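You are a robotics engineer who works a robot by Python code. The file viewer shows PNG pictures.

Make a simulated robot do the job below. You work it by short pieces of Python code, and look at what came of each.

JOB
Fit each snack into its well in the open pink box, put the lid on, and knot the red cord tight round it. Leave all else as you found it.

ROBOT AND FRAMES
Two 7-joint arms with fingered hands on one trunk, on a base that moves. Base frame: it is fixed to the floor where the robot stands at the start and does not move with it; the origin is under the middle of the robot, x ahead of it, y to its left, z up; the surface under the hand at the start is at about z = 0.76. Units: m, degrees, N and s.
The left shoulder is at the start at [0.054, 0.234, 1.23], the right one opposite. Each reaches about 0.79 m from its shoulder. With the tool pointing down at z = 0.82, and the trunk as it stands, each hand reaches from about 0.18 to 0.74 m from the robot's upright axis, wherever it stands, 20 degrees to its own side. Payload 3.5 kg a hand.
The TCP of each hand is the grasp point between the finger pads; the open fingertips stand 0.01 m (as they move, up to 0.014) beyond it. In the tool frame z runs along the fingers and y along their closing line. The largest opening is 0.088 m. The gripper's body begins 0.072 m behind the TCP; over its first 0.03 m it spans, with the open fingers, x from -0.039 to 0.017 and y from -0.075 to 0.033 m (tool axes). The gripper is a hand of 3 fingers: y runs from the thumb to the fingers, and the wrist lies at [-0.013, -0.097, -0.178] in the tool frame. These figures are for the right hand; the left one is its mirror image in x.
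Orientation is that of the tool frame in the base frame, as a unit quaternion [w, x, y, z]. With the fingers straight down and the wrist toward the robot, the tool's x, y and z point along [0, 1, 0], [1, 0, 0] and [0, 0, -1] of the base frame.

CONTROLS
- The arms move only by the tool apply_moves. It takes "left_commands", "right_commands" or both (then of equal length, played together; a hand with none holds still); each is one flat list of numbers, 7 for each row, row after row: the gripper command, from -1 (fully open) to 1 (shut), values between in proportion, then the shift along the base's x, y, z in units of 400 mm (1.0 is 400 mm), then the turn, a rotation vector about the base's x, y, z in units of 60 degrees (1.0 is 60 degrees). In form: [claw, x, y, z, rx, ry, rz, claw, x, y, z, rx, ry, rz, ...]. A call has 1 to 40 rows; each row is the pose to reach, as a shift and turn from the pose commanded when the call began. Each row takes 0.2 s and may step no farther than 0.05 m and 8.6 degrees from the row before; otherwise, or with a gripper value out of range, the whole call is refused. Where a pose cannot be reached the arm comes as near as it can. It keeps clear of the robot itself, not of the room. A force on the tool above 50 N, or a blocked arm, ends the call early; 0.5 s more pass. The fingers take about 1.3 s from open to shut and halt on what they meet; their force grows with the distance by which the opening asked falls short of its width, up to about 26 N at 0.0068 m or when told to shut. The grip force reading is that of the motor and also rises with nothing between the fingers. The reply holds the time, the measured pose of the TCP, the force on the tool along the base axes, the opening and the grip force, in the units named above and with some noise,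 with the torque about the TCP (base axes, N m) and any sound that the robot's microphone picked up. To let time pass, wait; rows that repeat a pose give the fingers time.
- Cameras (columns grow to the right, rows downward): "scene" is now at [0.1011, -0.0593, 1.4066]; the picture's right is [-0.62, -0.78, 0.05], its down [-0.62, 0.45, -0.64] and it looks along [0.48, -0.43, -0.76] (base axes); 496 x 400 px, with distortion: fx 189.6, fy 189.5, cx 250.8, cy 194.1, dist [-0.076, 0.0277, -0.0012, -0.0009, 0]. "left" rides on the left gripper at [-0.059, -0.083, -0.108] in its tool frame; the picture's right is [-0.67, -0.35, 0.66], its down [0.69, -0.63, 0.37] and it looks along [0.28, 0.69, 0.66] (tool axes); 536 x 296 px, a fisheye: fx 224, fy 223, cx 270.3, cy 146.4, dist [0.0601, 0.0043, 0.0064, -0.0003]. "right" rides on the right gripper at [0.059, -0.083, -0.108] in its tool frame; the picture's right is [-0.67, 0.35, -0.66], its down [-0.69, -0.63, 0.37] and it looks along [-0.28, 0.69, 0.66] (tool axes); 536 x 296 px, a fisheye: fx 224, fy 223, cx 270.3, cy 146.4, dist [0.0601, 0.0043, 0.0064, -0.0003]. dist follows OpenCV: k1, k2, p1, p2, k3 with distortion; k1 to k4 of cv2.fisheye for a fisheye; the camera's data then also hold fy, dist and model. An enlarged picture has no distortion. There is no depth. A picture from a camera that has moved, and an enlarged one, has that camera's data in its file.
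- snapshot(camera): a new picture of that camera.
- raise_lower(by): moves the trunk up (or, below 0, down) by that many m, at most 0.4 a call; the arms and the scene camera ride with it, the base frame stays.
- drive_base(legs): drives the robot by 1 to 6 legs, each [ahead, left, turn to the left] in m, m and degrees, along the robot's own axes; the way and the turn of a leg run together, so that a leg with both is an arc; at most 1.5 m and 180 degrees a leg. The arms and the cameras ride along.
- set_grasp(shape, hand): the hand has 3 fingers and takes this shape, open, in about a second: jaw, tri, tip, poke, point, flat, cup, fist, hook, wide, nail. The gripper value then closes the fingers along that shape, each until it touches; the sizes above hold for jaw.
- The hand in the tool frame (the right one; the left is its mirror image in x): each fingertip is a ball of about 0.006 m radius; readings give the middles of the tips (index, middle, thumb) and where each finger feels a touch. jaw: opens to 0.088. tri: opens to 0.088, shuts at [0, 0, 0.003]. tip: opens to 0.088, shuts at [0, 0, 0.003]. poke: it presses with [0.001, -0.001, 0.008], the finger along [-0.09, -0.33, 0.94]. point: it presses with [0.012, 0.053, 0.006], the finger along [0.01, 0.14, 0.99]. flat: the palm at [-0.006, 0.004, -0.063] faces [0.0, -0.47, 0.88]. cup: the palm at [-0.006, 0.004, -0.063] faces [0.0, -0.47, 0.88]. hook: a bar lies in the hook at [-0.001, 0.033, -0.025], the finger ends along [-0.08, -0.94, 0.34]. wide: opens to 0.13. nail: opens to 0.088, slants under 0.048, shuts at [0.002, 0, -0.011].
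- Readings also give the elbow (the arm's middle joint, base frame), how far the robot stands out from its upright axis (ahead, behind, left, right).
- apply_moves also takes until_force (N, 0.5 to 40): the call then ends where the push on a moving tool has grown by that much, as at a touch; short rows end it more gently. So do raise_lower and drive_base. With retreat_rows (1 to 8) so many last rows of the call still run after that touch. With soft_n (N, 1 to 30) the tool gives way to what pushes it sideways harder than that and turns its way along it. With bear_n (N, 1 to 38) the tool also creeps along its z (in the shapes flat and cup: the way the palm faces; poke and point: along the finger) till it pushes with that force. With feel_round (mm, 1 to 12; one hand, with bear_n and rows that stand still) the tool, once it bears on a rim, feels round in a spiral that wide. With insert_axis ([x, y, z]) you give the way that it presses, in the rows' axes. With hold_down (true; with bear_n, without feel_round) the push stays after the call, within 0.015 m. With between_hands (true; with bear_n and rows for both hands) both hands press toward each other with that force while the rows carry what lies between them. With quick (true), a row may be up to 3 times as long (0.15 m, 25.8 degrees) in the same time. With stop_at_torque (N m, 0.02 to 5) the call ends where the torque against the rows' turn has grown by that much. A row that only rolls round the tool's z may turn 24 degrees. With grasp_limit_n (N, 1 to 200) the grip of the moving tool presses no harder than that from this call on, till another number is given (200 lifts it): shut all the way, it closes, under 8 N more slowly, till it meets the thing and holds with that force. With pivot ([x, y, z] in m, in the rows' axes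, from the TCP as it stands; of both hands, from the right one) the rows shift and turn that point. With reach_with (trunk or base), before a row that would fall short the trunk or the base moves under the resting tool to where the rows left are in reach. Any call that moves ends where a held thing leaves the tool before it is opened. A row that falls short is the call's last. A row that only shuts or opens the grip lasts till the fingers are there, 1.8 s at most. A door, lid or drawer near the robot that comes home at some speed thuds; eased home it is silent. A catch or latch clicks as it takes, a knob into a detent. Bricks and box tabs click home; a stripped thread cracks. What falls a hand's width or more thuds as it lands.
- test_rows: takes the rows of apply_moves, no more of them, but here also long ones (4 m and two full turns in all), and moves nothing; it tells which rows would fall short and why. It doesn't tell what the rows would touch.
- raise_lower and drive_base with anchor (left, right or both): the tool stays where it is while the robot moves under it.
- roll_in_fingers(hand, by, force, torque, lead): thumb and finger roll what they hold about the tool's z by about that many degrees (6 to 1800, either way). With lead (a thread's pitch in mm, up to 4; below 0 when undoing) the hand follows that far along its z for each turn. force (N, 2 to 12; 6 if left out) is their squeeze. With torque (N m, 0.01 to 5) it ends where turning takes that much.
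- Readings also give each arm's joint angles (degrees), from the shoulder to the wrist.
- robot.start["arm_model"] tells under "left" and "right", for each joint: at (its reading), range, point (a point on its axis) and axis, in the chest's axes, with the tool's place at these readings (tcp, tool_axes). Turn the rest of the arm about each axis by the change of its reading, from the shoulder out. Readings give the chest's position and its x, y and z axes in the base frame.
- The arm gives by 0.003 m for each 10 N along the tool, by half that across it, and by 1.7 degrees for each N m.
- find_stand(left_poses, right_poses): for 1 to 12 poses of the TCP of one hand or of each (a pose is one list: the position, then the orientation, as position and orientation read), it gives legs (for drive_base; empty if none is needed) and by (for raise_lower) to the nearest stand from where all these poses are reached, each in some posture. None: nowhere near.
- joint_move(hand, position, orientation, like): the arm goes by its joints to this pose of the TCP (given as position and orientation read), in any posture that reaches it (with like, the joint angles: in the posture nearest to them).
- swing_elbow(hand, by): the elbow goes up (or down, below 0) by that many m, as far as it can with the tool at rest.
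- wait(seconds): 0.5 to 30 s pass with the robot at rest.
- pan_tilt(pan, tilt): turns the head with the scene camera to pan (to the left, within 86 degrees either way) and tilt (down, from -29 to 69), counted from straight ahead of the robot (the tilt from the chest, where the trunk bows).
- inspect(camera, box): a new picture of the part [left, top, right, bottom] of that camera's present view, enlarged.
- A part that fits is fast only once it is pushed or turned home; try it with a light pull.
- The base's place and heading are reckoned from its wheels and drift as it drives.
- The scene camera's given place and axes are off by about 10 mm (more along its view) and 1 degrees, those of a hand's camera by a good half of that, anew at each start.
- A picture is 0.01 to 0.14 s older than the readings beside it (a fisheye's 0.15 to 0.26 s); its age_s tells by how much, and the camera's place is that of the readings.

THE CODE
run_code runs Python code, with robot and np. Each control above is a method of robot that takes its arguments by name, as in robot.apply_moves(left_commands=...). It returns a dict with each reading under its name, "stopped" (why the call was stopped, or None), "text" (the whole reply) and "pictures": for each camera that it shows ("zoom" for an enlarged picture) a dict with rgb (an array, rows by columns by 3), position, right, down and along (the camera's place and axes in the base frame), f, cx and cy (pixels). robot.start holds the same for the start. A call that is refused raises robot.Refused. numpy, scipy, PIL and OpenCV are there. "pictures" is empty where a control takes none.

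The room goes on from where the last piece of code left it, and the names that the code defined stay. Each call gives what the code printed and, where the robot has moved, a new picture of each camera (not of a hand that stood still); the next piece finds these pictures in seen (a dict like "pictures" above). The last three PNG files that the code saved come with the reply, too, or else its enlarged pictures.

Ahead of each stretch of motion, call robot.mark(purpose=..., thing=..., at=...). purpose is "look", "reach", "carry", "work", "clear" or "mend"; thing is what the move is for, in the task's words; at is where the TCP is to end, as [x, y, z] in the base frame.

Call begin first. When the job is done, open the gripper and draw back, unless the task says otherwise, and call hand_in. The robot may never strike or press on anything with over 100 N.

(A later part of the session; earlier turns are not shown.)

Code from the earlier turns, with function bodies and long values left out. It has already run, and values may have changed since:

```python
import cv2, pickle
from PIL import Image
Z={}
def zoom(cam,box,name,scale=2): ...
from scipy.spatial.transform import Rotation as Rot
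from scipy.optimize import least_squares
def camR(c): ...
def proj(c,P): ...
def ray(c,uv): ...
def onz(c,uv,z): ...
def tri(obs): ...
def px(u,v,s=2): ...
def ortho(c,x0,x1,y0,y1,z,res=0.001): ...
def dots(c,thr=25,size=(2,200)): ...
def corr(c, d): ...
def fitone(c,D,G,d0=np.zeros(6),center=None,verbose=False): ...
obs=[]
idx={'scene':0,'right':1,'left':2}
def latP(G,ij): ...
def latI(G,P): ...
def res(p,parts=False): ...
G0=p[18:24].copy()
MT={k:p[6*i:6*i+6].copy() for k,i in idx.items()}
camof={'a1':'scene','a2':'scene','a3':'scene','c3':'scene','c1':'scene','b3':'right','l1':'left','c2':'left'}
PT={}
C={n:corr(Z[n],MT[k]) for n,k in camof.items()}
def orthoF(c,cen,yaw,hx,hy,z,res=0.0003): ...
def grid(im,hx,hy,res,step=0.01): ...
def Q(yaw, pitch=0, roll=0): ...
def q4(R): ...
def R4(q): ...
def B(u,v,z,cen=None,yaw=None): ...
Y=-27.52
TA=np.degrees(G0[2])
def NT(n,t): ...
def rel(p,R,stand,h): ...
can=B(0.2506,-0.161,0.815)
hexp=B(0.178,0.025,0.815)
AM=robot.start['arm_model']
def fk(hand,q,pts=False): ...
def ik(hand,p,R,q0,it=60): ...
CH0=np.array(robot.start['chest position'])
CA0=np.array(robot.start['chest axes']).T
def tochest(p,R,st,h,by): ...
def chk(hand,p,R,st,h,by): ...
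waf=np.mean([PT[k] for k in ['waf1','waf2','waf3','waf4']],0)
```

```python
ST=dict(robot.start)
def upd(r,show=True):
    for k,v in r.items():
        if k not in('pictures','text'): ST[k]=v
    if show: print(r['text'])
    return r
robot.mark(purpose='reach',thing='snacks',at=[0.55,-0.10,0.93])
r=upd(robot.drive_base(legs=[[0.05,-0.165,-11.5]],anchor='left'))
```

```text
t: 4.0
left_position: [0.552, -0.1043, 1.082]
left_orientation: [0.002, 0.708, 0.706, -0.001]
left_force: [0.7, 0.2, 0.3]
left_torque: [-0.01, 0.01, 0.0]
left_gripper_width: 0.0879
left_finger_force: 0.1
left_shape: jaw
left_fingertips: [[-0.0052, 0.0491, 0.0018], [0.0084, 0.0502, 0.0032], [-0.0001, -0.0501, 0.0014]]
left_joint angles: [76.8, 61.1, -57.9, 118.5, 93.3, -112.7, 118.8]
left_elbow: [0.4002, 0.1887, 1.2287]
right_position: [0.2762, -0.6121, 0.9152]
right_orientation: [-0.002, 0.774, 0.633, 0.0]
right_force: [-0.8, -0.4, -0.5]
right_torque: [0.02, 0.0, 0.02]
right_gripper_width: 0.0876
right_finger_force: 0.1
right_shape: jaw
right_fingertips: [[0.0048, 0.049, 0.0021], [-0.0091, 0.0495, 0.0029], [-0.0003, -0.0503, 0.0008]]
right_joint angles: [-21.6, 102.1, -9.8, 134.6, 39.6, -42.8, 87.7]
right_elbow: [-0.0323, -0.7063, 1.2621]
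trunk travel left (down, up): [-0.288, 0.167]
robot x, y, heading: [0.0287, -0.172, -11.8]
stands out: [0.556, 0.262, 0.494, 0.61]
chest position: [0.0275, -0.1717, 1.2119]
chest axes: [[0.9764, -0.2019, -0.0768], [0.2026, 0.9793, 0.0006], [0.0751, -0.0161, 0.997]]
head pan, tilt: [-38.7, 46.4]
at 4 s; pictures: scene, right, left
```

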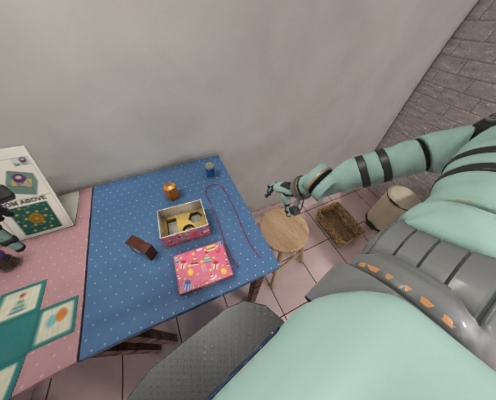

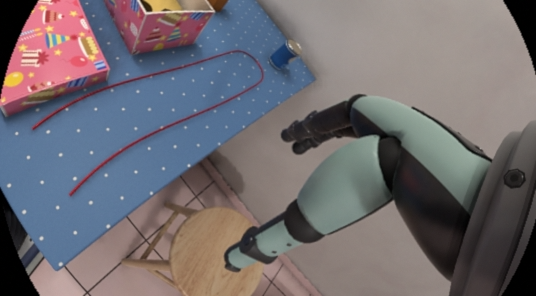

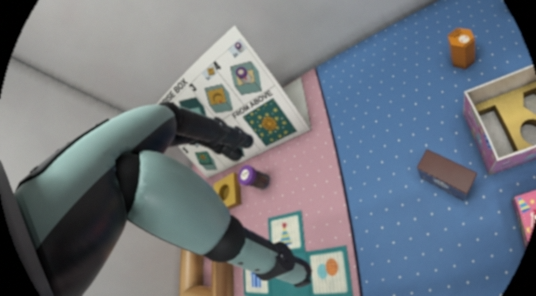

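```python
OBS=[dict(cam=nm,c=c,ij=ij,uv=Dm,ep=0,pose=nm+'0') for nm,c,ij,Dm in obs]
GG={0:G0.copy(),1:G0.copy()}; EP=1
def shot(cam,box,name=None,scale=2):
    r=robot.inspect(camera=cam,box=[int(b) for b in box]); z=r['pictures']['zoom']; z['cam']=cam
    if name:
        Z[name]=z
        if scale: im=Image.fromarray(z['rgb']); im.resize((im.width*scale,im.height*scale),Image.LANCZOS).save(name+'.png')
    return z
def dots2(c,cam):
    # expected dot size in px from the distance to the table
    g=c['rgb'][...,0].astype(np.float32); h=c['position'][2]-0.762
    k=int(np.clip(c['f']*0.004/h*2.0,7,25))
    bg=cv2.medianBlur(c['rgb'],2*k+1).astype(np.float32)
    blue=(bg[...,2]>bg[...,0]+25)&(bg[...,1]>bg[...,0]+10)&(bg[...,2]>bg[...,1]+12)
    thr=25 if cam!='left' else 12; d=g-bg[...,0]
    n,lab,st,cen=cv2.connectedComponentsWithStats((d>thr).astype(np.uint8)); out=[]
    for i in range(1,n):
        x,y,w,hh,a=st[i]
        if a<2 or a>900 or max(w,hh)>2.5*min(w,hh)+1 or x<3 or y<3 or x+w>g.shape[1]-3 or y+hh>g.shape[0]-3: continue
        if not blue[max(y-3,0):y+hh+3,max(x-3,0):x+w+3].all(): continue
        sub=np.clip(d[y-1:y+hh+1,x-1:x+w+1]-thr*0.4,0,None); yy,xx=np.mgrid[y-1:y+hh+1,x-1:x+w+1]
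        out.append([(sub*xx).sum()/sub.sum(),(sub*yy).sum()/sub.sum()])
    return np.array(out).reshape(-1,2)
def localize(z,store=True,verbose=True):
    cam=z['cam']; D=dots2(z,cam); G=GG[EP]; c0=corr(z,MT[cam])
    if len(D)<6: 
        if verbose: print(cam,'few dots',len(D))
        return c0
    P=onz(c0,D,G[4]); ok=np.linalg.norm(P-c0['position'],axis=1)<1.0; D=D[ok]; P=P[ok]
    cen=P[np.argsort(np.linalg.norm(P-np.median(P,0),axis=1))[0],:2]
    d,ij,Dm=fitone(z,D,G,MT[cam].copy(),center=cen)
    c=corr(z,d); e=np.linalg.norm(proj(c,latP(G,ij))-Dm,axis=1); k=e<1.0
    sh=(onz(c,Dm,G[4])-onz(c0,Dm,G[4])).mean(0)
    if verbose: print(cam,'dots',len(D),k.sum(),'rms',round(float(np.sqrt((e[k]**2).mean())),2),'shift',sh[:2])
    if store and k.sum()>=8: OBS.append(dict(cam=cam,c={a:b for a,b in z.items() if a!='rgb'},ij=ij[k],uv=Dm[k],ep=EP,pose=cam+str(ST['t'])))
    return c
def bundle(zprior=(0.761,0.002),verbose=True):
    global MT
    eps=sorted(GG); poses=sorted(set(o['pose'] for o in OBS)); ne=len(eps); pi={p:i for i,p in enumerate(poses)}
    def unpack(p):
        M=p[:18].reshape(3,6); s,z,s2=p[18:21]; Gs={e:np.r_[p[21+3*i:24+3*i],s,z,s2] for i,e in enumerate(eps)}
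        return M,Gs,p[21+3*ne:].reshape(-1,6)
    sub=[]
    for o in OBS:
        k=np.arange(len(o['ij'])); k=k[np.linspace(0,len(k)-1,min(len(k),40)).astype(int)]; sub.append((o,o['ij'][k],o['uv'][k]))
    def f(p):
        M,Gs,N=unpack(p); r=[]
        for o,ij,uv in sub:
            r.append(((proj(corr(o['c'],M[idx[o['cam']]]+N[pi[o['pose']]]),latP(Gs[o['ep']],ij))-uv)/0.3).ravel())
        r+=[M[0,:3]/0.008,M[0,3:]/0.012,M[1:,:3].ravel()/0.004,M[1:,3:].ravel()/0.009,[(p[19]-zprior[0])/zprior[1]],N[:,:3].ravel()/0.0007,N[:,3:].ravel()/0.002]
        return np.concatenate(r)
    p0=np.r_[MT['scene'],MT['right'],MT['left'],GG[0][3:6],np.concatenate([GG[e][:3] for e in eps]),np.zeros(6*len(poses))]
    s=least_squares(f,p0,x_scale=0.01,max_nfev=8); M,Gs,N=unpack(s.x)
    MT={k:M[i].copy() for k,i in idx.items()}; GG.update(Gs)
    if verbose: print(M); print({e:g.round(4).tolist() for e,g in Gs.items()}); print('pose noise max',np.abs(N).max(0))
for cam,box in [('scene',[100,150,290,330]),('right',[40,0,320,230]),('left',[330,40,500,280])]:
    localize(shot(cam,box,cam+'_e1',0))
bundle()
```

```text
scene dots 274 265 rms 0.14 shift [-0.0003  0.0013]
right dots 155 150 rms 0.21 shift [-0.0018  0.0003]
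left dots 188 186 rms 0.17 shift [0.0017 0.0028]
[[ 0.0041 -0.     -0.0027  0.0026 -0.0019 -0.0111]
 [-0.0007  0.0015 -0.0004 -0.0068 -0.0141  0.0025]
 [ 0.0032  0.0006  0.0083 -0.0102  0.0154  0.0054]]
{0: [0.4915, -0.2311, -0.426, 0.0299, 0.763, 0.0301], 1: [0.4912, -0.2336, -0.4266, 0.0299, 0.763, 0.0301]}
pose noise max [0.0004 0.0004 0.0004 0.001  0.0014 0.0002]
at 4 s; pictures: 042_zoom.png, 043_zoom.png, 044_zoom.png
```

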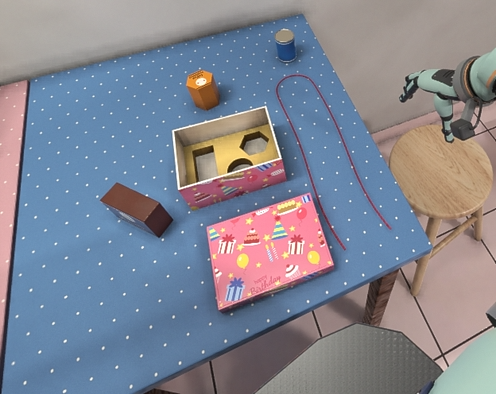

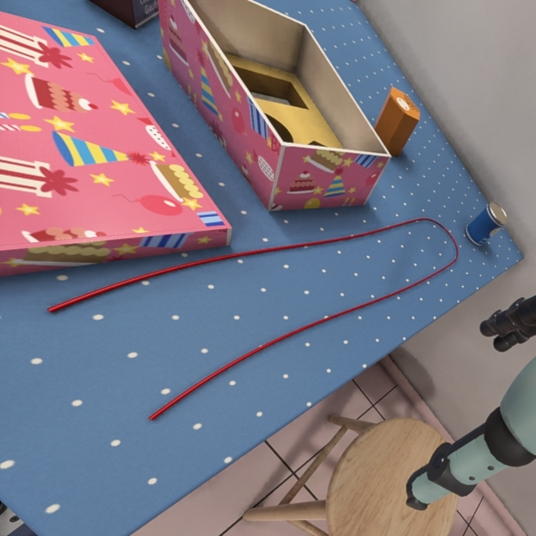

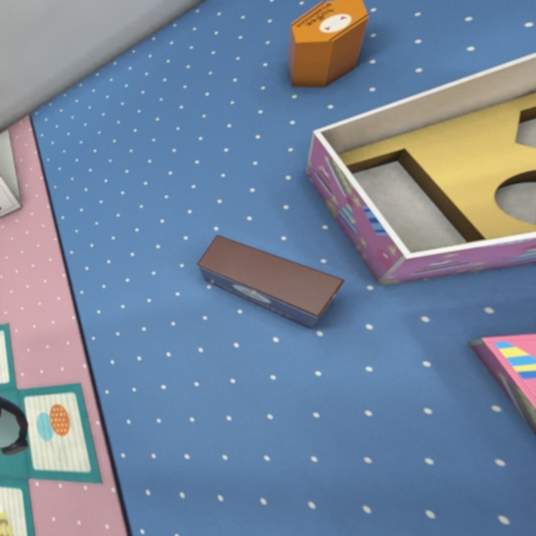

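```python
r=upd(robot.raise_lower(by=-0.15,anchor='right'))
r=upd(robot.pan_tilt(pan=-14,tilt=40),False)
```

```text
t: 4.7
left_position: [0.5518, -0.1041, 1.076]
left_orientation: [0.001, 0.708, 0.706, -0.001]
left_force: [0.3, 0.2, -0.7]
left_torque: [-0.04, -0.03, -0.04]
left_gripper_width: 0.0879
left_finger_force: 0.0
left_shape: jaw
left_fingertips: [[-0.0052, 0.0491, 0.0018], [0.0084, 0.0502, 0.0032], [-0.0001, -0.0501, 0.0014]]
left_joint angles: [76.8, 61.2, -57.9, 118.8, 93.2, -112.7, 119.1]
left_elbow: [0.3998, 0.1932, 1.22]
right_position: [0.2771, -0.612, 0.9153]
right_orientation: [-0.002, 0.775, 0.632, -0.001]
right_force: [0.2, -0.4, -0.6]
right_torque: [0.04, 0.04, 0.0]
right_gripper_width: 0.0876
right_finger_force: 0.0
right_shape: jaw
right_fingertips: [[0.0048, 0.049, 0.0021], [-0.0091, 0.0495, 0.0029], [-0.0003, -0.0503, 0.0008]]
right_joint angles: [-24.8, 105.0, -7.0, 134.9, 37.8, -41.3, 90.8]
right_elbow: [-0.0249, -0.7091, 1.2707]
right hand out of reach, approached as far as the arm can: row 1
trunk travel left (down, up): [-0.282, 0.173]
robot x, y, heading: [0.0287, -0.1719, -11.8]
stands out: [0.557, 0.262, 0.495, 0.608]
chest position: [0.0293, -0.173, 1.2073]
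chest axes: [[0.976, -0.2018, -0.0818], [0.2025, 0.9793, 0.0004], [0.08, -0.0169, 0.9967]]
head pan, tilt: [-38.7, 46.4]
at 6 s; pictures: scene, left
```

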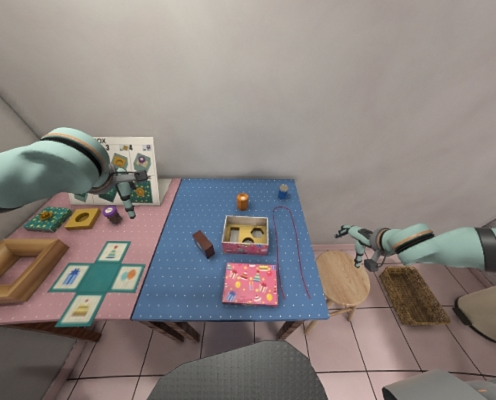

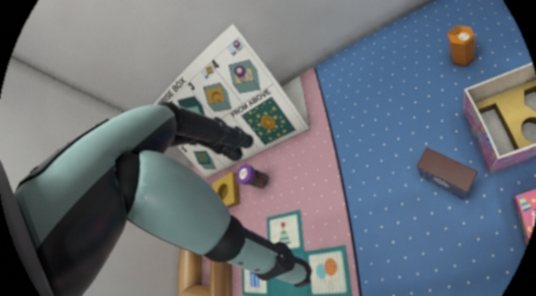

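```python
for nm,box in [('e1',[205,195,290,263]),('e2',[225,175,310,243]),('e3',[210,248,295,316]),('e4',[175,210,260,278])]:
    z=shot('scene',box,nm); C[nm]=localize(z)
```

```text
scene dots 87 85 rms 0.16 shift [0.0018 0.0024]
scene dots 94 90 rms 0.14 shift [0.0016 0.0021]
scene dots 28 28 rms 0.25 shift [0.0017 0.0025]
scene dots 62 62 rms 0.21 shift [0.0016 0.0026]
at 6 s; pictures: e2.png, e3.png, e4.png
```

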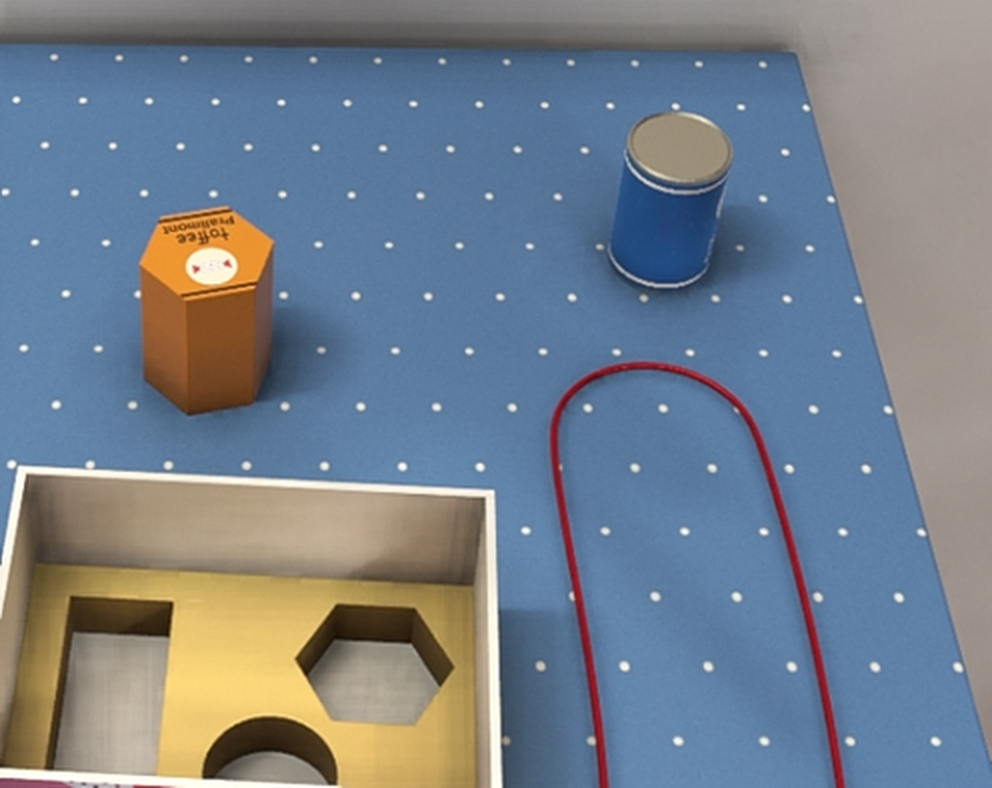

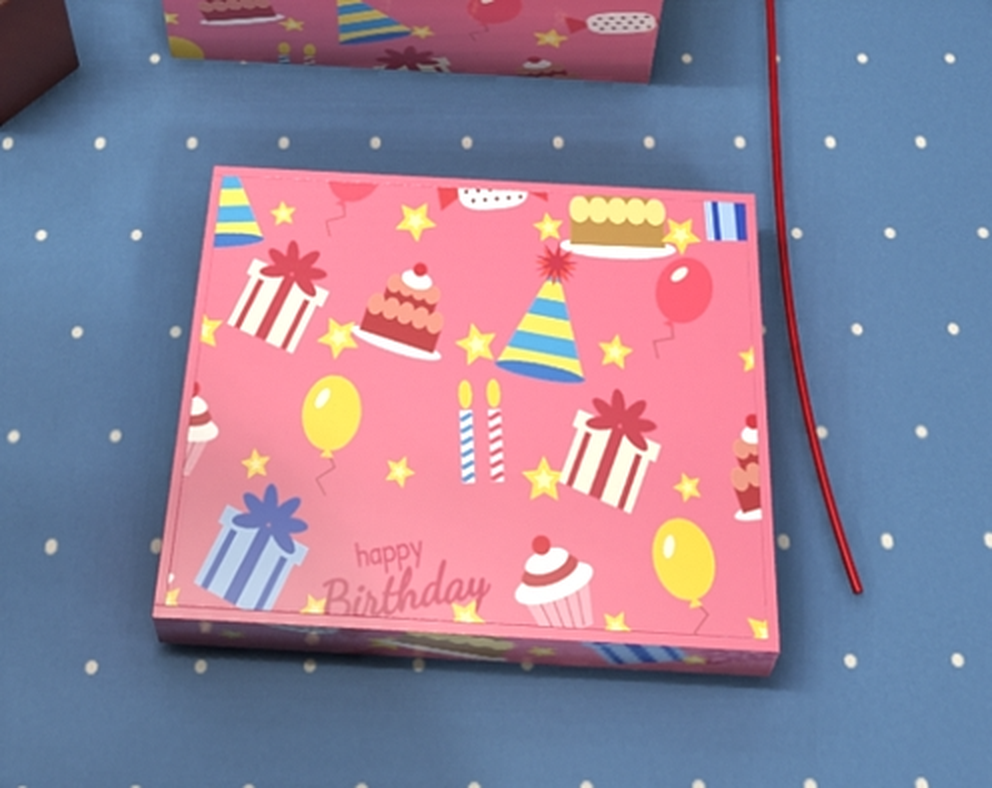

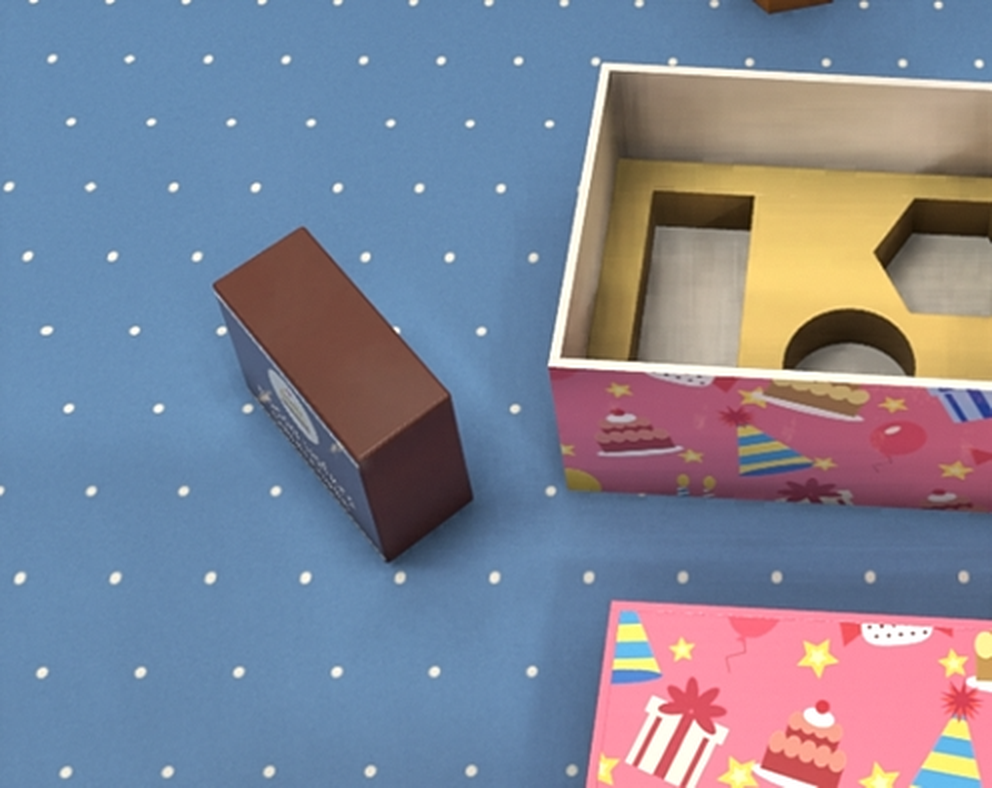

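```python
from scipy.interpolate import PchipInterpolator
from scipy.spatial.transform import Slerp
GR={'left':-1.0,'right':-1.0}
def pose(h): return np.array(ST[h+'_position'],float),R4(ST[h+'_orientation'])
def g4w(w,full=0.088): return float(np.clip(1-2*w/full,-1,1))
def dense(h,wps,rnd=0.025,start=None):
    # wps: list of (pos|None, Rot|None, grip|None); returns dense path with rounded corners
    p0,R0=pose(h) if start is None else start; P=[p0];Rs=[R0];Gs=[GR[h]]
    for w in wps:
        w=list(w)+[None]*(3-len(w))
        P.append(P[-1] if w[0] is None else np.array(w[0],float)); Rs.append(Rs[-1] if w[1] is None else w[1]); Gs.append(Gs[-1] if w[2] is None else w[2])
    P=np.array(P); L=[max(np.linalg.norm(P[i+1]-P[i]),(Rs[i+1]*Rs[i].inv()).magnitude()*0.27,abs(Gs[i+1]-Gs[i])*0.04,1e-4) for i in range(len(P)-1)]
    s=np.r_[0,np.cumsum(L)]; u=np.linspace(0,s[-1],600)
    X=np.stack([np.interp(u,s,P[:,k]) for k in range(3)],1)
    RV=(Slerp(s,Rot.concatenate(Rs))(np.clip(u,0,s[-1]))*R0.inv()).as_rotvec(); Gd=np.interp(u,s,Gs)
    w=int(min(rnd,min(L))/s[-1]*600*0.8)
    if w>1 and len(wps)>1:
        def sm(A):
            pad=np.concatenate([2*A[0]-A[w:0:-1],A,2*A[-1]-A[-2:-w-2:-1]]); k=np.ones(2*w+1)/(2*w+1)
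            return np.stack([np.convolve(pad[:,j],k,'valid') for j in range(3)],1)
        X=sm(X); RV=sm(RV)
    return X-p0,RV,Gd,s[-1]
def mkrows(plans,step=0.032,hold=0,rnd=0.025,ease=True):
    D={h:dense(h,w,rnd) for h,w in plans.items()}
    n=max(2,int(np.ceil(max(d[3] for d in D.values())/step*(1.25 if ease else 1))))
    t=np.arange(1,n+1)/n
    if ease:
        tt=np.linspace(0,1,400); v=np.minimum(1,np.minimum(0.3+tt/0.2*0.7,0.15+(1-tt)/0.3*0.85)); c=np.cumsum(v); c=(c-c[0])/(c[-1]-c[0]); t=np.interp(t,tt,c)
    out={}
    for h,(X,RV,Gd,L) in D.items():
        i=np.clip(np.round(t*599).astype(int),0,599); rows=np.c_[Gd[i],X[i]/0.4,np.degrees(RV[i])/60]
        out[h]=np.concatenate([rows]+[rows[-1:]]*hold)
    return out
def brief(r):
    for h in ['left','right']:
        p,R=pose(h); e=(R*Q(0).inv()).as_euler('ZYX',degrees=True)
        print(h,p,'yaw/pitch/roll',np.round([e[0],-e[1],e[2]],1),'F',ST[h+'_force'],'T',ST[h+'_torque'],'w',ST[h+'_gripper_width'],'gf',ST[h+'_finger_force'],'q',ST[h+'_joint angles'])
    std=('t:','left_','right_','trunk travel','robot x','stands out','chest ','head pan','at ')
    print('t',ST['t'],'stopped',r['stopped'],[l for l in r['text'].split('\n') if (not l.startswith(std)) or 'touch' in l or 'mean' in l])
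def go(left=None,right=None,step=0.032,hold=0,rnd=0.025,ease=True,test=False,quiet=False,**kw):
    plans={h:w for h,w in (('left',left),('right',right)) if w is not None}
    rows=mkrows(plans,step,hold,rnd,ease); args={h+'_commands':[float(x) for x in v.ravel()] for h,v in rows.items()}
    n=len(next(iter(rows.values())))
    if test:
        r=robot.test_rows(**args); print(n,'rows:',r['text']); return r
    r=upd(robot.apply_moves(**args,**kw),False)
    for h,v in rows.items(): GR[h]=float(v[-1,0])
    if not quiet: brief(r)
    return r
def G1(P):  # old-epoch point -> present frame through the lattice
    a,b=G0,GG[EP]; d=np.array(P,float); q=Rot.from_euler('z',b[2]-a[2]).apply(np.r_[(d[:2]-a[:2])*b[3]/a[3],0])
    return np.r_[q[:2]+b[:2],b[4]+(d[2]-a[4])*b[3]/a[3]]
wafc=G1(waf); print(wafc)
wyaw=17.8-90
Lw=[(wafc+[-0.005,0.015,0.22],Q(wyaw),g4w(0.055))]; Rw=[([0.52,-0.62,0.93],Q(Y+15),g4w(0.066))]
go(Lw,Rw,test=True)
robot.mark(purpose='reach',thing='wafer box and can',at=[float(x) for x in wafc+[0,0,0.07]])
r=go(Lw,Rw)
r=upd(robot.raise_lower(by=-0.145,anchor='right'))
```

```text
[ 0.5415 -0.2348  0.8285]
14 rows: every row is in reach
left fingertips at the last pose, as now bent (base frame): [[0.545, -0.266, 1.048], [0.558, -0.263, 1.047], [0.519, -0.17, 1.049]]
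right fingertips at the last pose, as now bent (base frame): [[0.568, -0.626, 0.93], [0.566, -0.64, 0.929], [0.47, -0.609, 0.93]]
left [ 0.5346 -0.2173  1.0499] yaw/pitch/roll [-72.1  -0.   -0.2] F [-0.1, -0.6, -0.1] T [0.0, -0.03, -0.01] w 0.0537 gf 0.1 q [67.9, 45.4, -45.5, 101.4, 101.4, -84.2, 27.0]
right [ 0.5181 -0.62    0.9304] yaw/pitch/roll [-12.5   0.2   0. ] F [-0.2, 0.7, 1.1] T [-0.02, -0.04, -0.01] w 0.069 gf 0.1 q [41.7, 62.4, -35.9, 94.2, 69.3, -72.6, 57.6]
t 10.0 stopped None ["left joints allow a turn about the tool's z of: [90.0, -140.0]", "right joints allow a turn about the tool's z of: [90.0, -100.0]"]
t: 12.8
left_position: [0.5355, -0.219, 0.9066]
left_orientation: [-0.001, 0.988, 0.156, -0.001]
left_force: [-0.3, -0.7, -1.0]
left_torque: [0.02, 0.02, -0.01]
left_gripper_width: 0.0537
left_finger_force: 0.0
left_shape: jaw
left_fingertips: [[-0.005, 0.0338, 0.0036], [0.0086, 0.0345, 0.0037], [0.0006, -0.0343, 0.002]]
left_joint angles: [82.7, 58.2, -52.8, 115.8, 101.7, -76.7, 36.4]
left_elbow: [0.4626, 0.1567, 1.0323]
right_position: [0.517, -0.6202, 0.932]
right_orientation: [0.002, 0.78, 0.626, 0.001]
right_force: [-0.5, -0.6, 1.3]
right_torque: [0.04, 0.0, -0.04]
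right_gripper_width: 0.0646
right_finger_force: 0.1
right_shape: jaw
right_fingertips: [[0.0051, 0.039, 0.0028], [-0.0089, 0.0387, 0.0034], [0.0003, -0.0401, 0.0023]]
right_joint angles: [56.2, 82.8, -24.6, 110.9, 94.5, -90.0, 68.6]
right_elbow: [0.1609, -0.7179, 1.0434]
trunk travel left (down, up): [-0.137, 0.318]
robot x, y, heading: [0.0287, -0.1719, -11.8]
stands out: [0.627, 0.262, 0.478, 0.581]
chest position: [0.0836, -0.1842, 1.0553]
chest axes: [[0.9448, -0.1951, -0.2632], [0.2025, 0.9793, 0.0007], [0.2576, -0.054, 0.9647]]
head pan, tilt: [-14.1, 40.1]
at 13 s; pictures: scene, right, left
```

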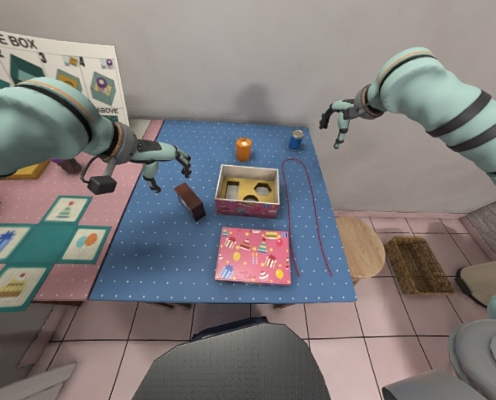

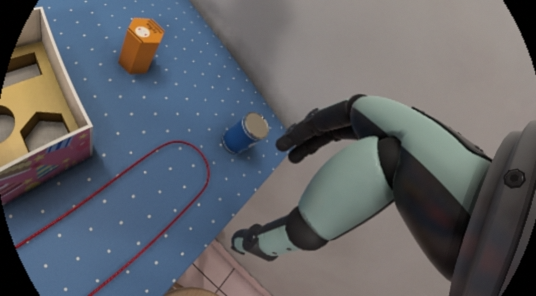

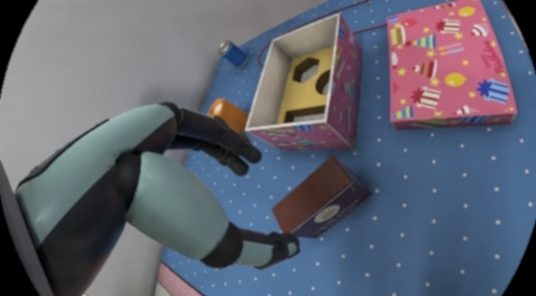

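```python
for nm,cam,box in [('f0','scene',[130,115,350,305]),('f1','scene',[205,150,295,222]),('f2','right',[60,0,300,240]),('f3','left',[230,0,480,280])]:
    z=shot(cam,box,nm); localize(z)
bundle()
camof.update({'e1':'scene','e2':'scene','e3':'scene','e4':'scene'})
for nm in ['f0','f1','f2','f3','e1','e2','e3','e4','scene_e1','right_e1','left_e1']: C[nm]=localize(Z[nm],store=False)
```

```text
scene dots 306 274 rms 0.15 shift [-0.0008  0.0028]
scene dots 36 36 rms 0.19 shift [-0.0001  0.0033]
right dots 128 125 rms 0.2 shift [ 0.0007 -0.0002]
left dots 116 112 rms 0.23 shift [-0.0072 -0.0002]
[[ 0.0018 -0.0029  0.0016  0.003  -0.0004 -0.0096]
 [ 0.0016 -0.      0.0034 -0.0084 -0.0129  0.0044]
 [ 0.0045 -0.004   0.011  -0.009   0.0165  0.0067]]
{0: [0.4957, -0.2336, -0.4288, 0.0298, 0.763, 0.03], 1: [0.4954, -0.2371, -0.4284, 0.0298, 0.763, 0.03]}
pose noise max [0.0006 0.0005 0.0005 0.0006 0.0017 0.0009]
scene dots 306 274 rms 0.15 shift [-0.0009  0.    ]
scene dots 36 36 rms 0.19 shift [-0.0001  0.0003]
right dots 128 125 rms 0.2 shift [ 0.0002 -0.0003]
left dots 116 112 rms 0.22 shift [-0.0006  0.0008]
scene dots 87 85 rms 0.16 shift [0.0005 0.0001]
scene dots 94 90 rms 0.14 shift [ 0.0004 -0.0001]
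scene dots 28 28 rms 0.25 shift [0.0006 0.0001]
scene dots 62 62 rms 0.21 shift [0.0004 0.0001]
scene dots 286 277 rms 0.14 shift [-0.0004  0.0004]
right dots 155 150 rms 0.2 shift [-0.0015  0.0001]
left dots 188 186 rms 0.16 shift [ 0.0008 -0.0002]
at 13 s; pictures: f1.png, f2.png, f3.png
```

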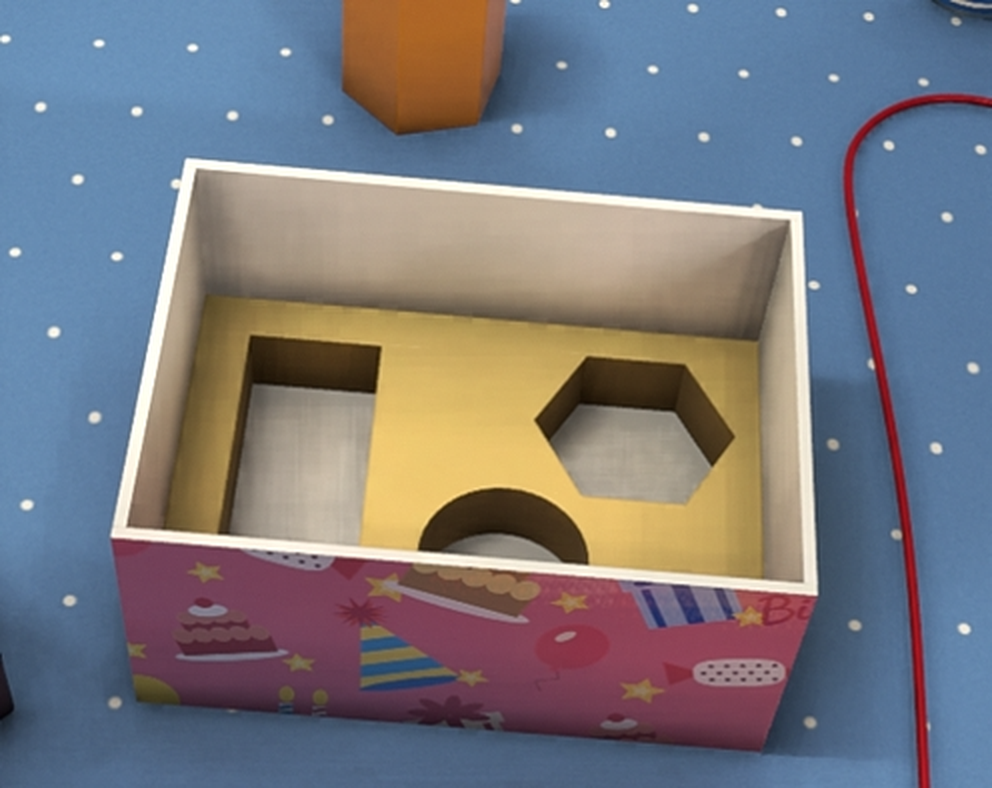

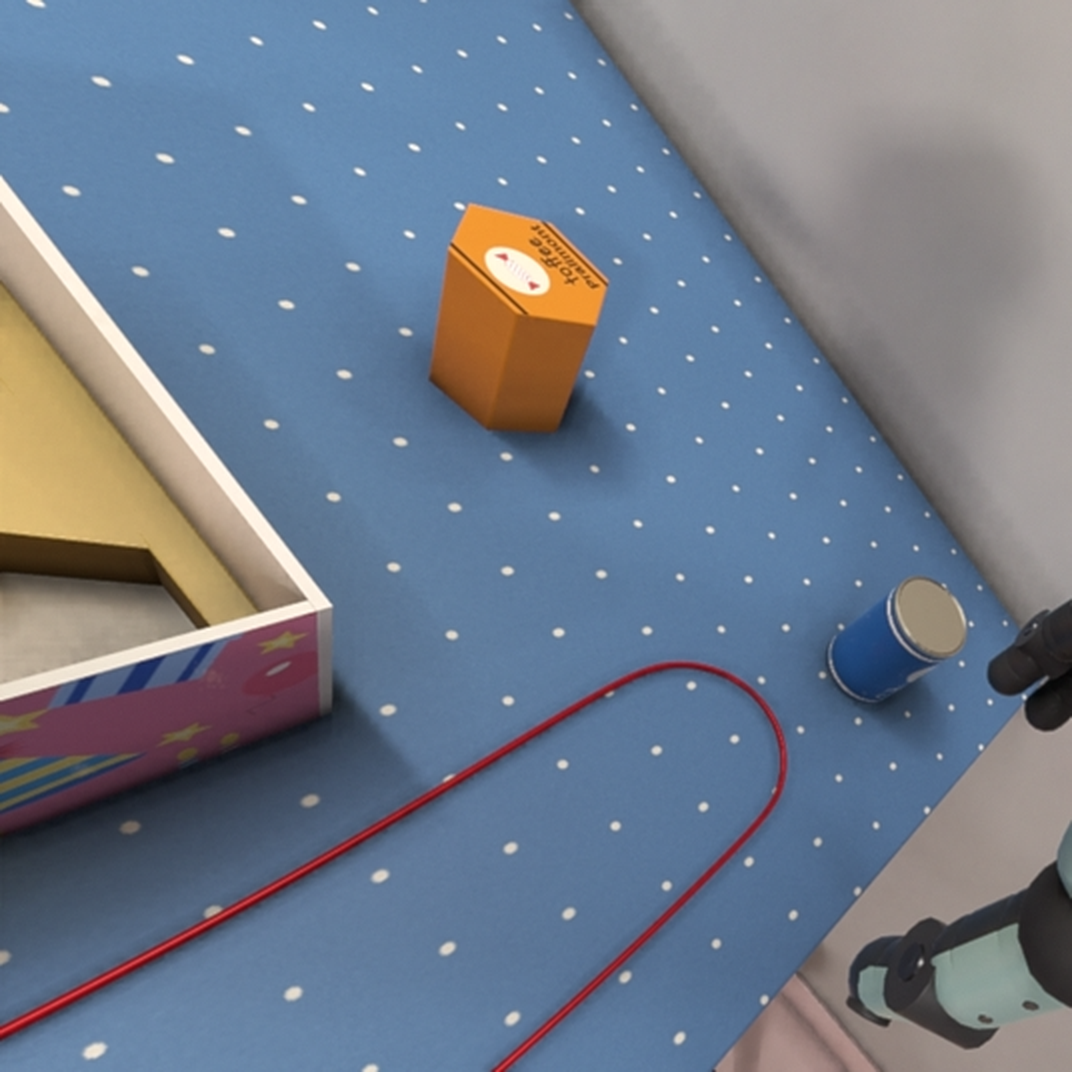

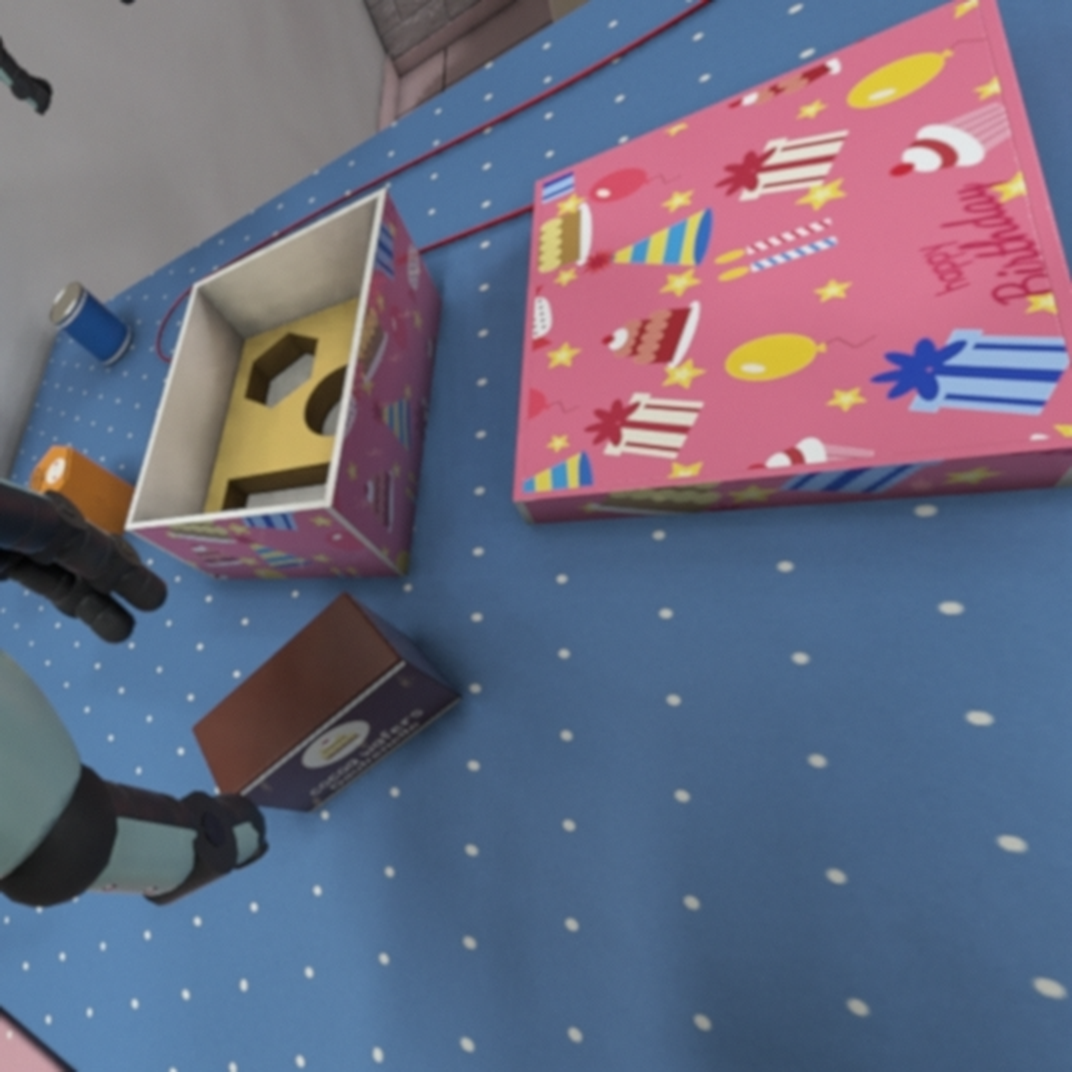

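```python
def TT(*o): return tri([(C[n],px(u,v)) for n,u,v in o])
OB={'bFL':[('f1',185,158),('f3',128,527),('e2',19,466),('e4',602,64)],'bFR':[('f1',802,212),('f3',192,287),('e2',494,491),('f2',331,606)],'bNL':[('f1',111,537),('f3',332,508),('e4',549,366)],'bNR':[('f1',818,594),('f3',387,187)],
'w1':[('e4',304,227),('f3',194,728)],'w3':[('e4',449,395),('f3',346,593)],'w4':[('e4',359,459),('f3',403,657)],'w4b':[('e4',389,562),('f3',460,698)],
'h1':[('e2',184,297),('f2',450,246)],'h2':[('e2',258,287),('f2',524,316)],'h3':[('e2',274,242),('f2',596,324)],'h4':[('e2',229,207),('f2',608,279)],'h5':[('e2',160,216),('f2',545,221)],'h6':[('e2',139,262),('f2',469,204)],'h1b':[('e2',189,414),('f2',430,379)],
'can':[('e2',680,148),('f2',929,618),('f3',66,305)],'lFL':[('e3',215,166),('f3',514,499)],'lFR':[('e3',754,194),('f3',535,181)],'lFLb':[('f3',527,524),('e4',612,640)],
'wellR1':[('f1',381,347),('e2',173,602)],'wellR0':[('f1',250,335),('e2',70,596),('f3',229,479)],'hx1':[('f1',685,364),('f2',151,549),('f3',286,333)],'hx1b':[('f1',676,410),('f2',163,585)]}
PT={}
for k,o in OB.items():
    PT[k],e=TT(*o); print(k,PT[k],e)
bx=np.mean([PT[k] for k in ['bFL','bNL','bNR','bFR']],0)
u=(PT['bFL']+PT['bFR']-PT['bNL']-PT['bNR'])/2; v=(PT['bFL']+PT['bNL']-PT['bFR']-PT['bNR'])/2
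print(bx,np.linalg.norm(u),np.linalg.norm(v),np.degrees(np.arctan2(u[1],u[0])),np.degrees(np.arctan2(v[1],v[0]))-90)
W=onz(C['e4'],[px(304,227),px(213,286),px(359,459),px(449,395)],np.mean([PT[k][2] for k in ['w1','w3','w4']])); print(W,W.mean(0),np.linalg.norm(W-np.roll(W,1,0),axis=1)); d=(W[0]+W[1]-W[2]-W[3]); print(np.degrees(np.arctan2(d[1],d[0])))
H=np.array([PT['h%d'%i] for i in range(1,7)]); hc=H.mean(0); print(hc,np.linalg.norm(H-hc,axis=1),np.degrees(np.arctan2(H[:,1]-hc[1],H[:,0]-hc[0]))%60)
```

```text
bFL [ 0.6049 -0.3503  0.8394] [0.0006, 0.0011, 0.0005, 0.0001]
bFR [ 0.5321 -0.492   0.838 ] [0.0006, 0.0014, 0.0005, 0.0007]
bNL [ 0.5027 -0.2956  0.8372] [0.0003, 0.0004, 0.0002]
bNR [ 0.4271 -0.4369  0.8386] [0.0003, 0.0003]
w1 [ 0.591  -0.2416  0.826 ] [0.0002, 0.0002]
w3 [ 0.5116 -0.2659  0.8274] [0.0003, 0.0003]
w4 [ 0.5007 -0.235   0.8292] [0.0006, 0.0006]
w4b [ 0.5026 -0.2356  0.762 ] [0.0001, 0.0001]
h1 [ 0.664  -0.4356  0.8291] [0.0001, 0.0001]
h2 [ 0.6586 -0.4631  0.8284] [0.0003, 0.0003]
h3 [ 0.6772 -0.4783  0.8289] [0.0004, 0.0004]
h4 [ 0.7002 -0.4699  0.8304] [0.0005, 0.0005]
h5 [ 0.7052 -0.4434  0.8302] [0.0005, 0.0005]
h6 [ 0.6873 -0.4274  0.8288] [0.0002, 0.0002]
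h1b [ 0.6627 -0.4363  0.764 ] [0.0001, 0.0001]
can [ 0.6629 -0.651   0.8244] [0.0006, 0.0007, 0.0004]
lFL [ 0.4492 -0.293   0.7863] [0.0, 0.0]
lFR [ 0.3714 -0.4414  0.7864] [0.0003, 0.0003]
lFLb [ 0.4489 -0.2917  0.7636] [0.0011, 0.0011]
wellR1 [ 0.5667 -0.3894  0.7892] [0.0001, 0.0001]
wellR0 [ 0.5484 -0.3467  0.8335] [0.0008, 0.004, 0.0046]
hx1 [ 0.5177 -0.4521  0.8079] [0.0029, 0.0174, 0.0176]
hx1b [ 0.5265 -0.4538  0.7901] [0.009, 0.009]
[ 0.5167 -0.3937  0.8383] 0.11730360039796832 0.15972625992561396 -27.91323282118325 -27.6696028320413
[[ 0.5901 -0.2416  0.8275]
 [ 0.5799 -0.2099  0.8275]
 [ 0.5023 -0.2355  0.8275]
 [ 0.5118 -0.266   0.8275]] [ 0.546  -0.2382  0.8275] [0.082  0.0333 0.0817 0.032 ]
17.781625757307157
[ 0.6821 -0.4529  0.8293] [0.025  0.0256 0.0258 0.0248 0.025  0.0261] [16.2785 23.3922 19.1103 16.896  22.439  18.3968]
at 13 s; pictures: none, as the robot has not moved
```

```python
BY=-27.75; bx=np.array([0.5167,-0.3937,0.8383])
def B(u,v,z,cen=None,yaw=None):
    cen=bx if cen is None else cen; a=np.radians(BY if yaw is None else yaw)
    return np.array([cen[0]+u*np.cos(a)-v*np.sin(a),cen[1]+u*np.sin(a)+v*np.cos(a),z])
def toB(P):
    P=np.atleast_2d(P); a=np.radians(BY); d=P[:,:2]-bx[:2]
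    return np.c_[d[:,0]*np.cos(a)+d[:,1]*np.sin(a),-d[:,0]*np.sin(a)+d[:,1]*np.cos(a),P[:,2]]
zi=0.789
print('rect',toB(onz(C['f1'],[px(250,335),px(381,347),px(362,540),px(217,530)],zi)))
hx=toB(onz(C['f1'],[px(586,356),px(685,364),px(735,436),px(688,504),px(581,495),px(534,420)],zi)); print('hex',hx,hx.mean(0),np.linalg.norm(hx-hx.mean(0),axis=1))
def circ(P):
    A=np.c_[2*P[:,0],2*P[:,1],np.ones(len(P))]; s=np.linalg.lstsq(A,(P[:,:2]**2).sum(1),rcond=None)[0]; return s[:2],np.sqrt(s[2]+s[0]**2+s[1]**2)
cc=toB(onz(C['f1'],[px(419,548),px(430,519),px(460,496),px(502,488),px(545,497),px(575,520),px(588,556)],zi)); print(circ(cc))
C['l2']=localize(Z['left_e1'],store=False)
a=[grid(orthoF(C[n],bx,BY,0.07,0.09,zi,0.00025),0.07,0.09,0.00025) for n in ['f1','left_e1']]
Image.fromarray(np.concatenate(a,1)).save('o.png')
a=[grid(orthoF(C[n],c,BY,0.04,0.04,zz,0.0002),0.04,0.04,0.0002) for n,c,zz in [('e2',PT['can'],0.8245),('f2',PT['can'],0.8245),('e2',hc,0.829),('f2',hc,0.829)]]
Image.fromarray(np.concatenate(a,1)).save('o2.png')
```

```text
rect [[ 0.0428  0.0629  0.789 ]
 [ 0.0424  0.027   0.789 ]
 [-0.0212  0.0264  0.789 ]
 [-0.0217  0.0634  0.789 ]]
hex [[ 0.0452 -0.0292  0.789 ]
 [ 0.0452 -0.0566  0.789 ]
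 [ 0.0218 -0.0701  0.789 ]
 [-0.0017 -0.0574  0.789 ]
 [-0.0016 -0.0292  0.789 ]
 [ 0.0217 -0.0159  0.789 ]] [ 0.0218 -0.0431  0.789 ] [0.0272 0.0271 0.0271 0.0275 0.0272 0.0272]
(array([-0.0229, -0.0101]), np.float64(0.021855712334388048))
left dots 188 186 rms 0.16 shift [ 0.0008 -0.0002]
at 13 s; pictures: o.png, o2.png
```

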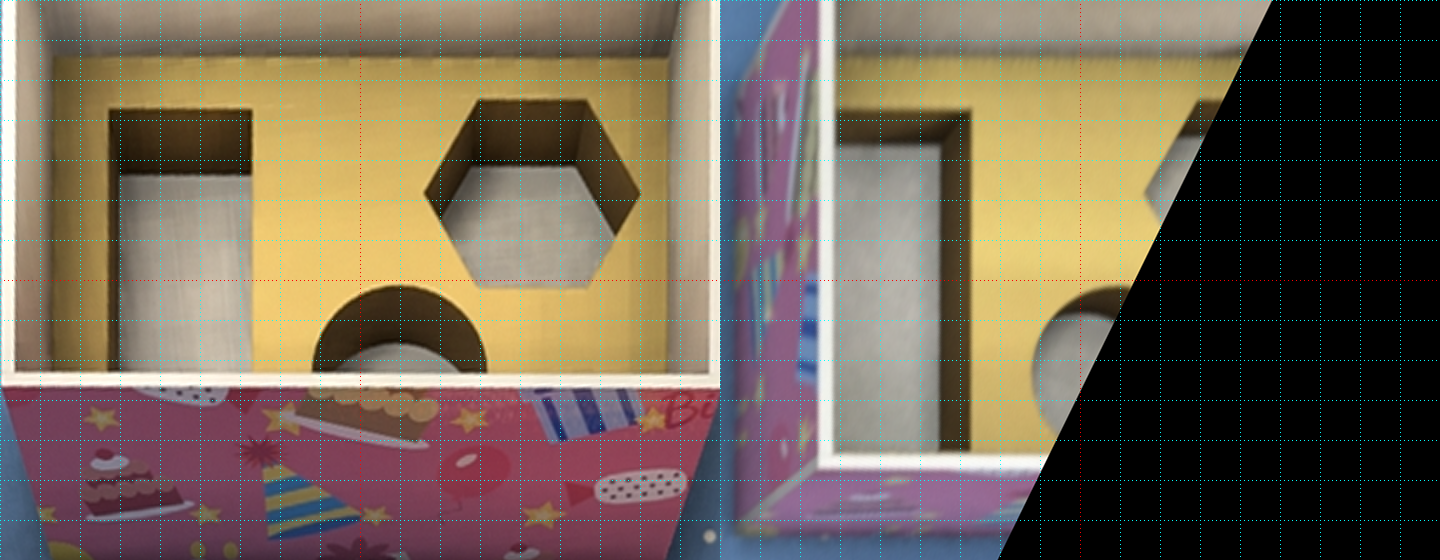

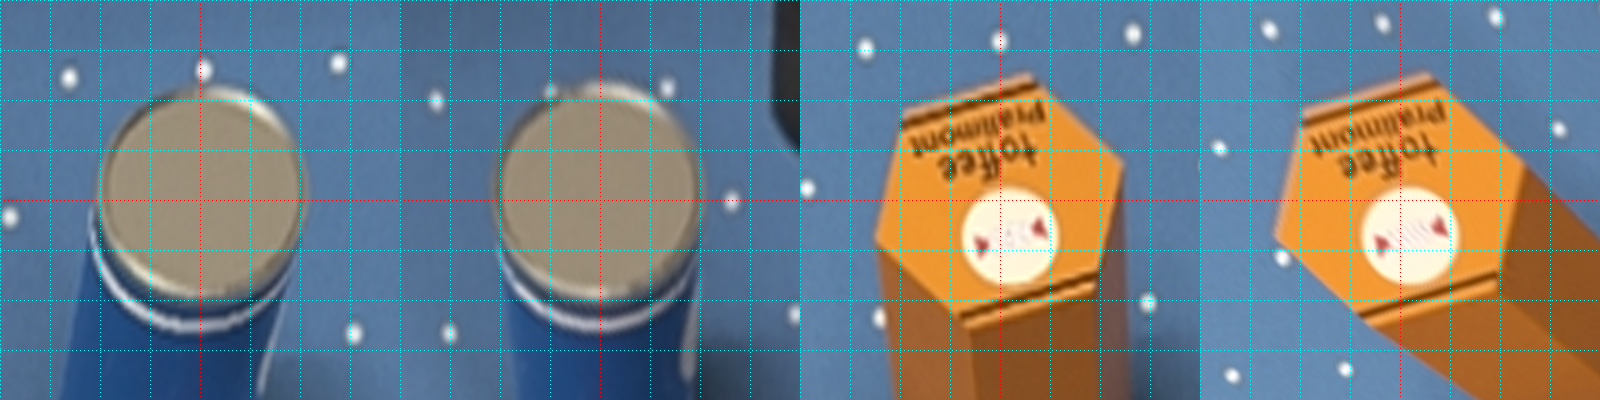

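```python
wafc=np.array([0.546,-0.2382,0.815]); canc=np.array([0.6642,-0.6517,0.812])
Lw=[(wafc+[0,0,0.045],Q(17.8-90)),(wafc,)]; Rw=[(canc+[-0.003,0,0.055],Q(BY+25)),(canc,)]
go(Lw,Rw,test=True)
robot.mark(purpose='reach',thing='wafer box and can',at=[float(x) for x in wafc])
r=go(Lw,Rw,step=0.028)
```

```text
9 rows: every row is in reach
left fingertips at the last pose, as now bent (base frame): [[0.55, -0.27, 0.81], [0.564, -0.267, 0.81], [0.535, -0.205, 0.811]]
right fingertips at the last pose, as now bent (base frame): [[0.705, -0.648, 0.808], [0.704, -0.662, 0.808], [0.625, -0.65, 0.809]]
left [ 0.5465 -0.2371  0.8109] yaw/pitch/roll [-72.2   0.2   0.1] F [-0.5, 0.3, 0.1] T [-0.05, 0.04, 0.0] w 0.0537 gf 0.1 q [73.4, 50.6, -56.8, 110.2, 86.9, -69.6, 31.4]
right [ 0.6654 -0.6519  0.8112] yaw/pitch/roll [-2.8 -0.2  0.2] F [-0.5, 0.4, 0.4] T [0.02, -0.02, -0.02] w 0.0646 gf 0.1 q [67.0, 52.4, -31.4, 63.0, 79.9, -72.8, 26.4]
t 15.1 stopped None ["left joints allow a turn about the tool's z of: [110.0, -90.0]", "right joints allow a turn about the tool's z of: [90.0, -40.0]"]
at 15 s; pictures: scene, right, left
```

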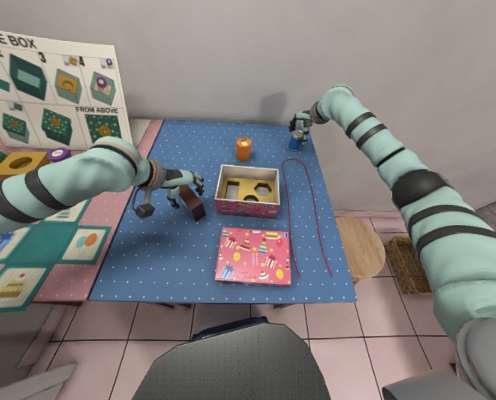

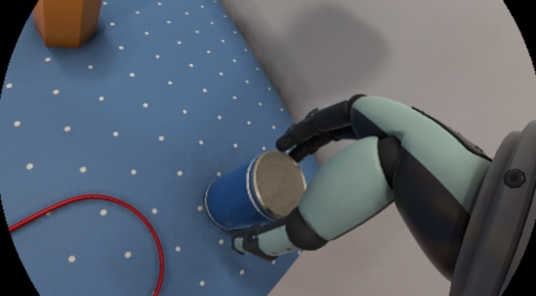

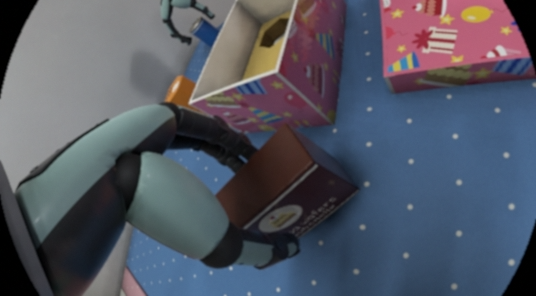

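```python
def tips(h):
    p,R=pose(h); return p+R.apply(np.array(ST[h+'_fingertips']))
def overlay(c,name,pts=(),lines=(),balls=(),scale=2):
    im=np.array(Image.fromarray(c['rgb']).resize((c['rgb'].shape[1]*scale,c['rgb'].shape[0]*scale),Image.LANCZOS))
    def P2(P): return (proj(c,P)+0.5)*scale-0.5
    front=lambda P:((np.atleast_2d(P)-c['position'])@c['along'])>0.01
    for P in pts:
        if front(P).all(): cv2.drawMarker(im,tuple(int(round(x)) for x in P2(P)[0]),(0,255,0),cv2.MARKER_CROSS,10,1)
    for L in lines:
        if front(L).all(): cv2.polylines(im,[(P2(L)*16).astype(np.int32)],False,(0,255,0),1,cv2.LINE_AA,4)
    for P in balls:
        if not front(P).all(): continue
        d=P-c['position']; d/=np.linalg.norm(d); a=np.cross(d,[0,0,1]); a/=np.linalg.norm(a); b=np.cross(d,a); t=np.linspace(0,2*np.pi,30)[:,None]
        cv2.polylines(im,[(P2(P+0.006*(a*np.cos(t)+b*np.sin(t)))*16).astype(np.int32)],False,(255,255,0),1,cv2.LINE_AA,4)
    Image.fromarray(im).save(name+'.png')
localize(shot('scene',[130,115,350,305]))
for nm,cam,box,h in [('g1','scene',[150,160,235,228],'left'),('g2','right',[130,60,370,290],'right'),('g3','left',[170,60,420,290],'left')]:
    z=shot(cam,box,nm,0); C[nm]=localize(z); overlay(C[nm],nm,balls=tips(h))
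```

```text
scene dots 291 270 rms 0.14 shift [-0.001 -0.   ]
scene dots 30 29 rms 0.29 shift [-0.0001  0.0002]
right dots 38 35 rms 0.32 shift [-0.0009 -0.0005]
left dots 38 37 rms 0.35 shift [-0.0003 -0.0009]
at 15 s; pictures: g1.png, g2.png, g3.png
```

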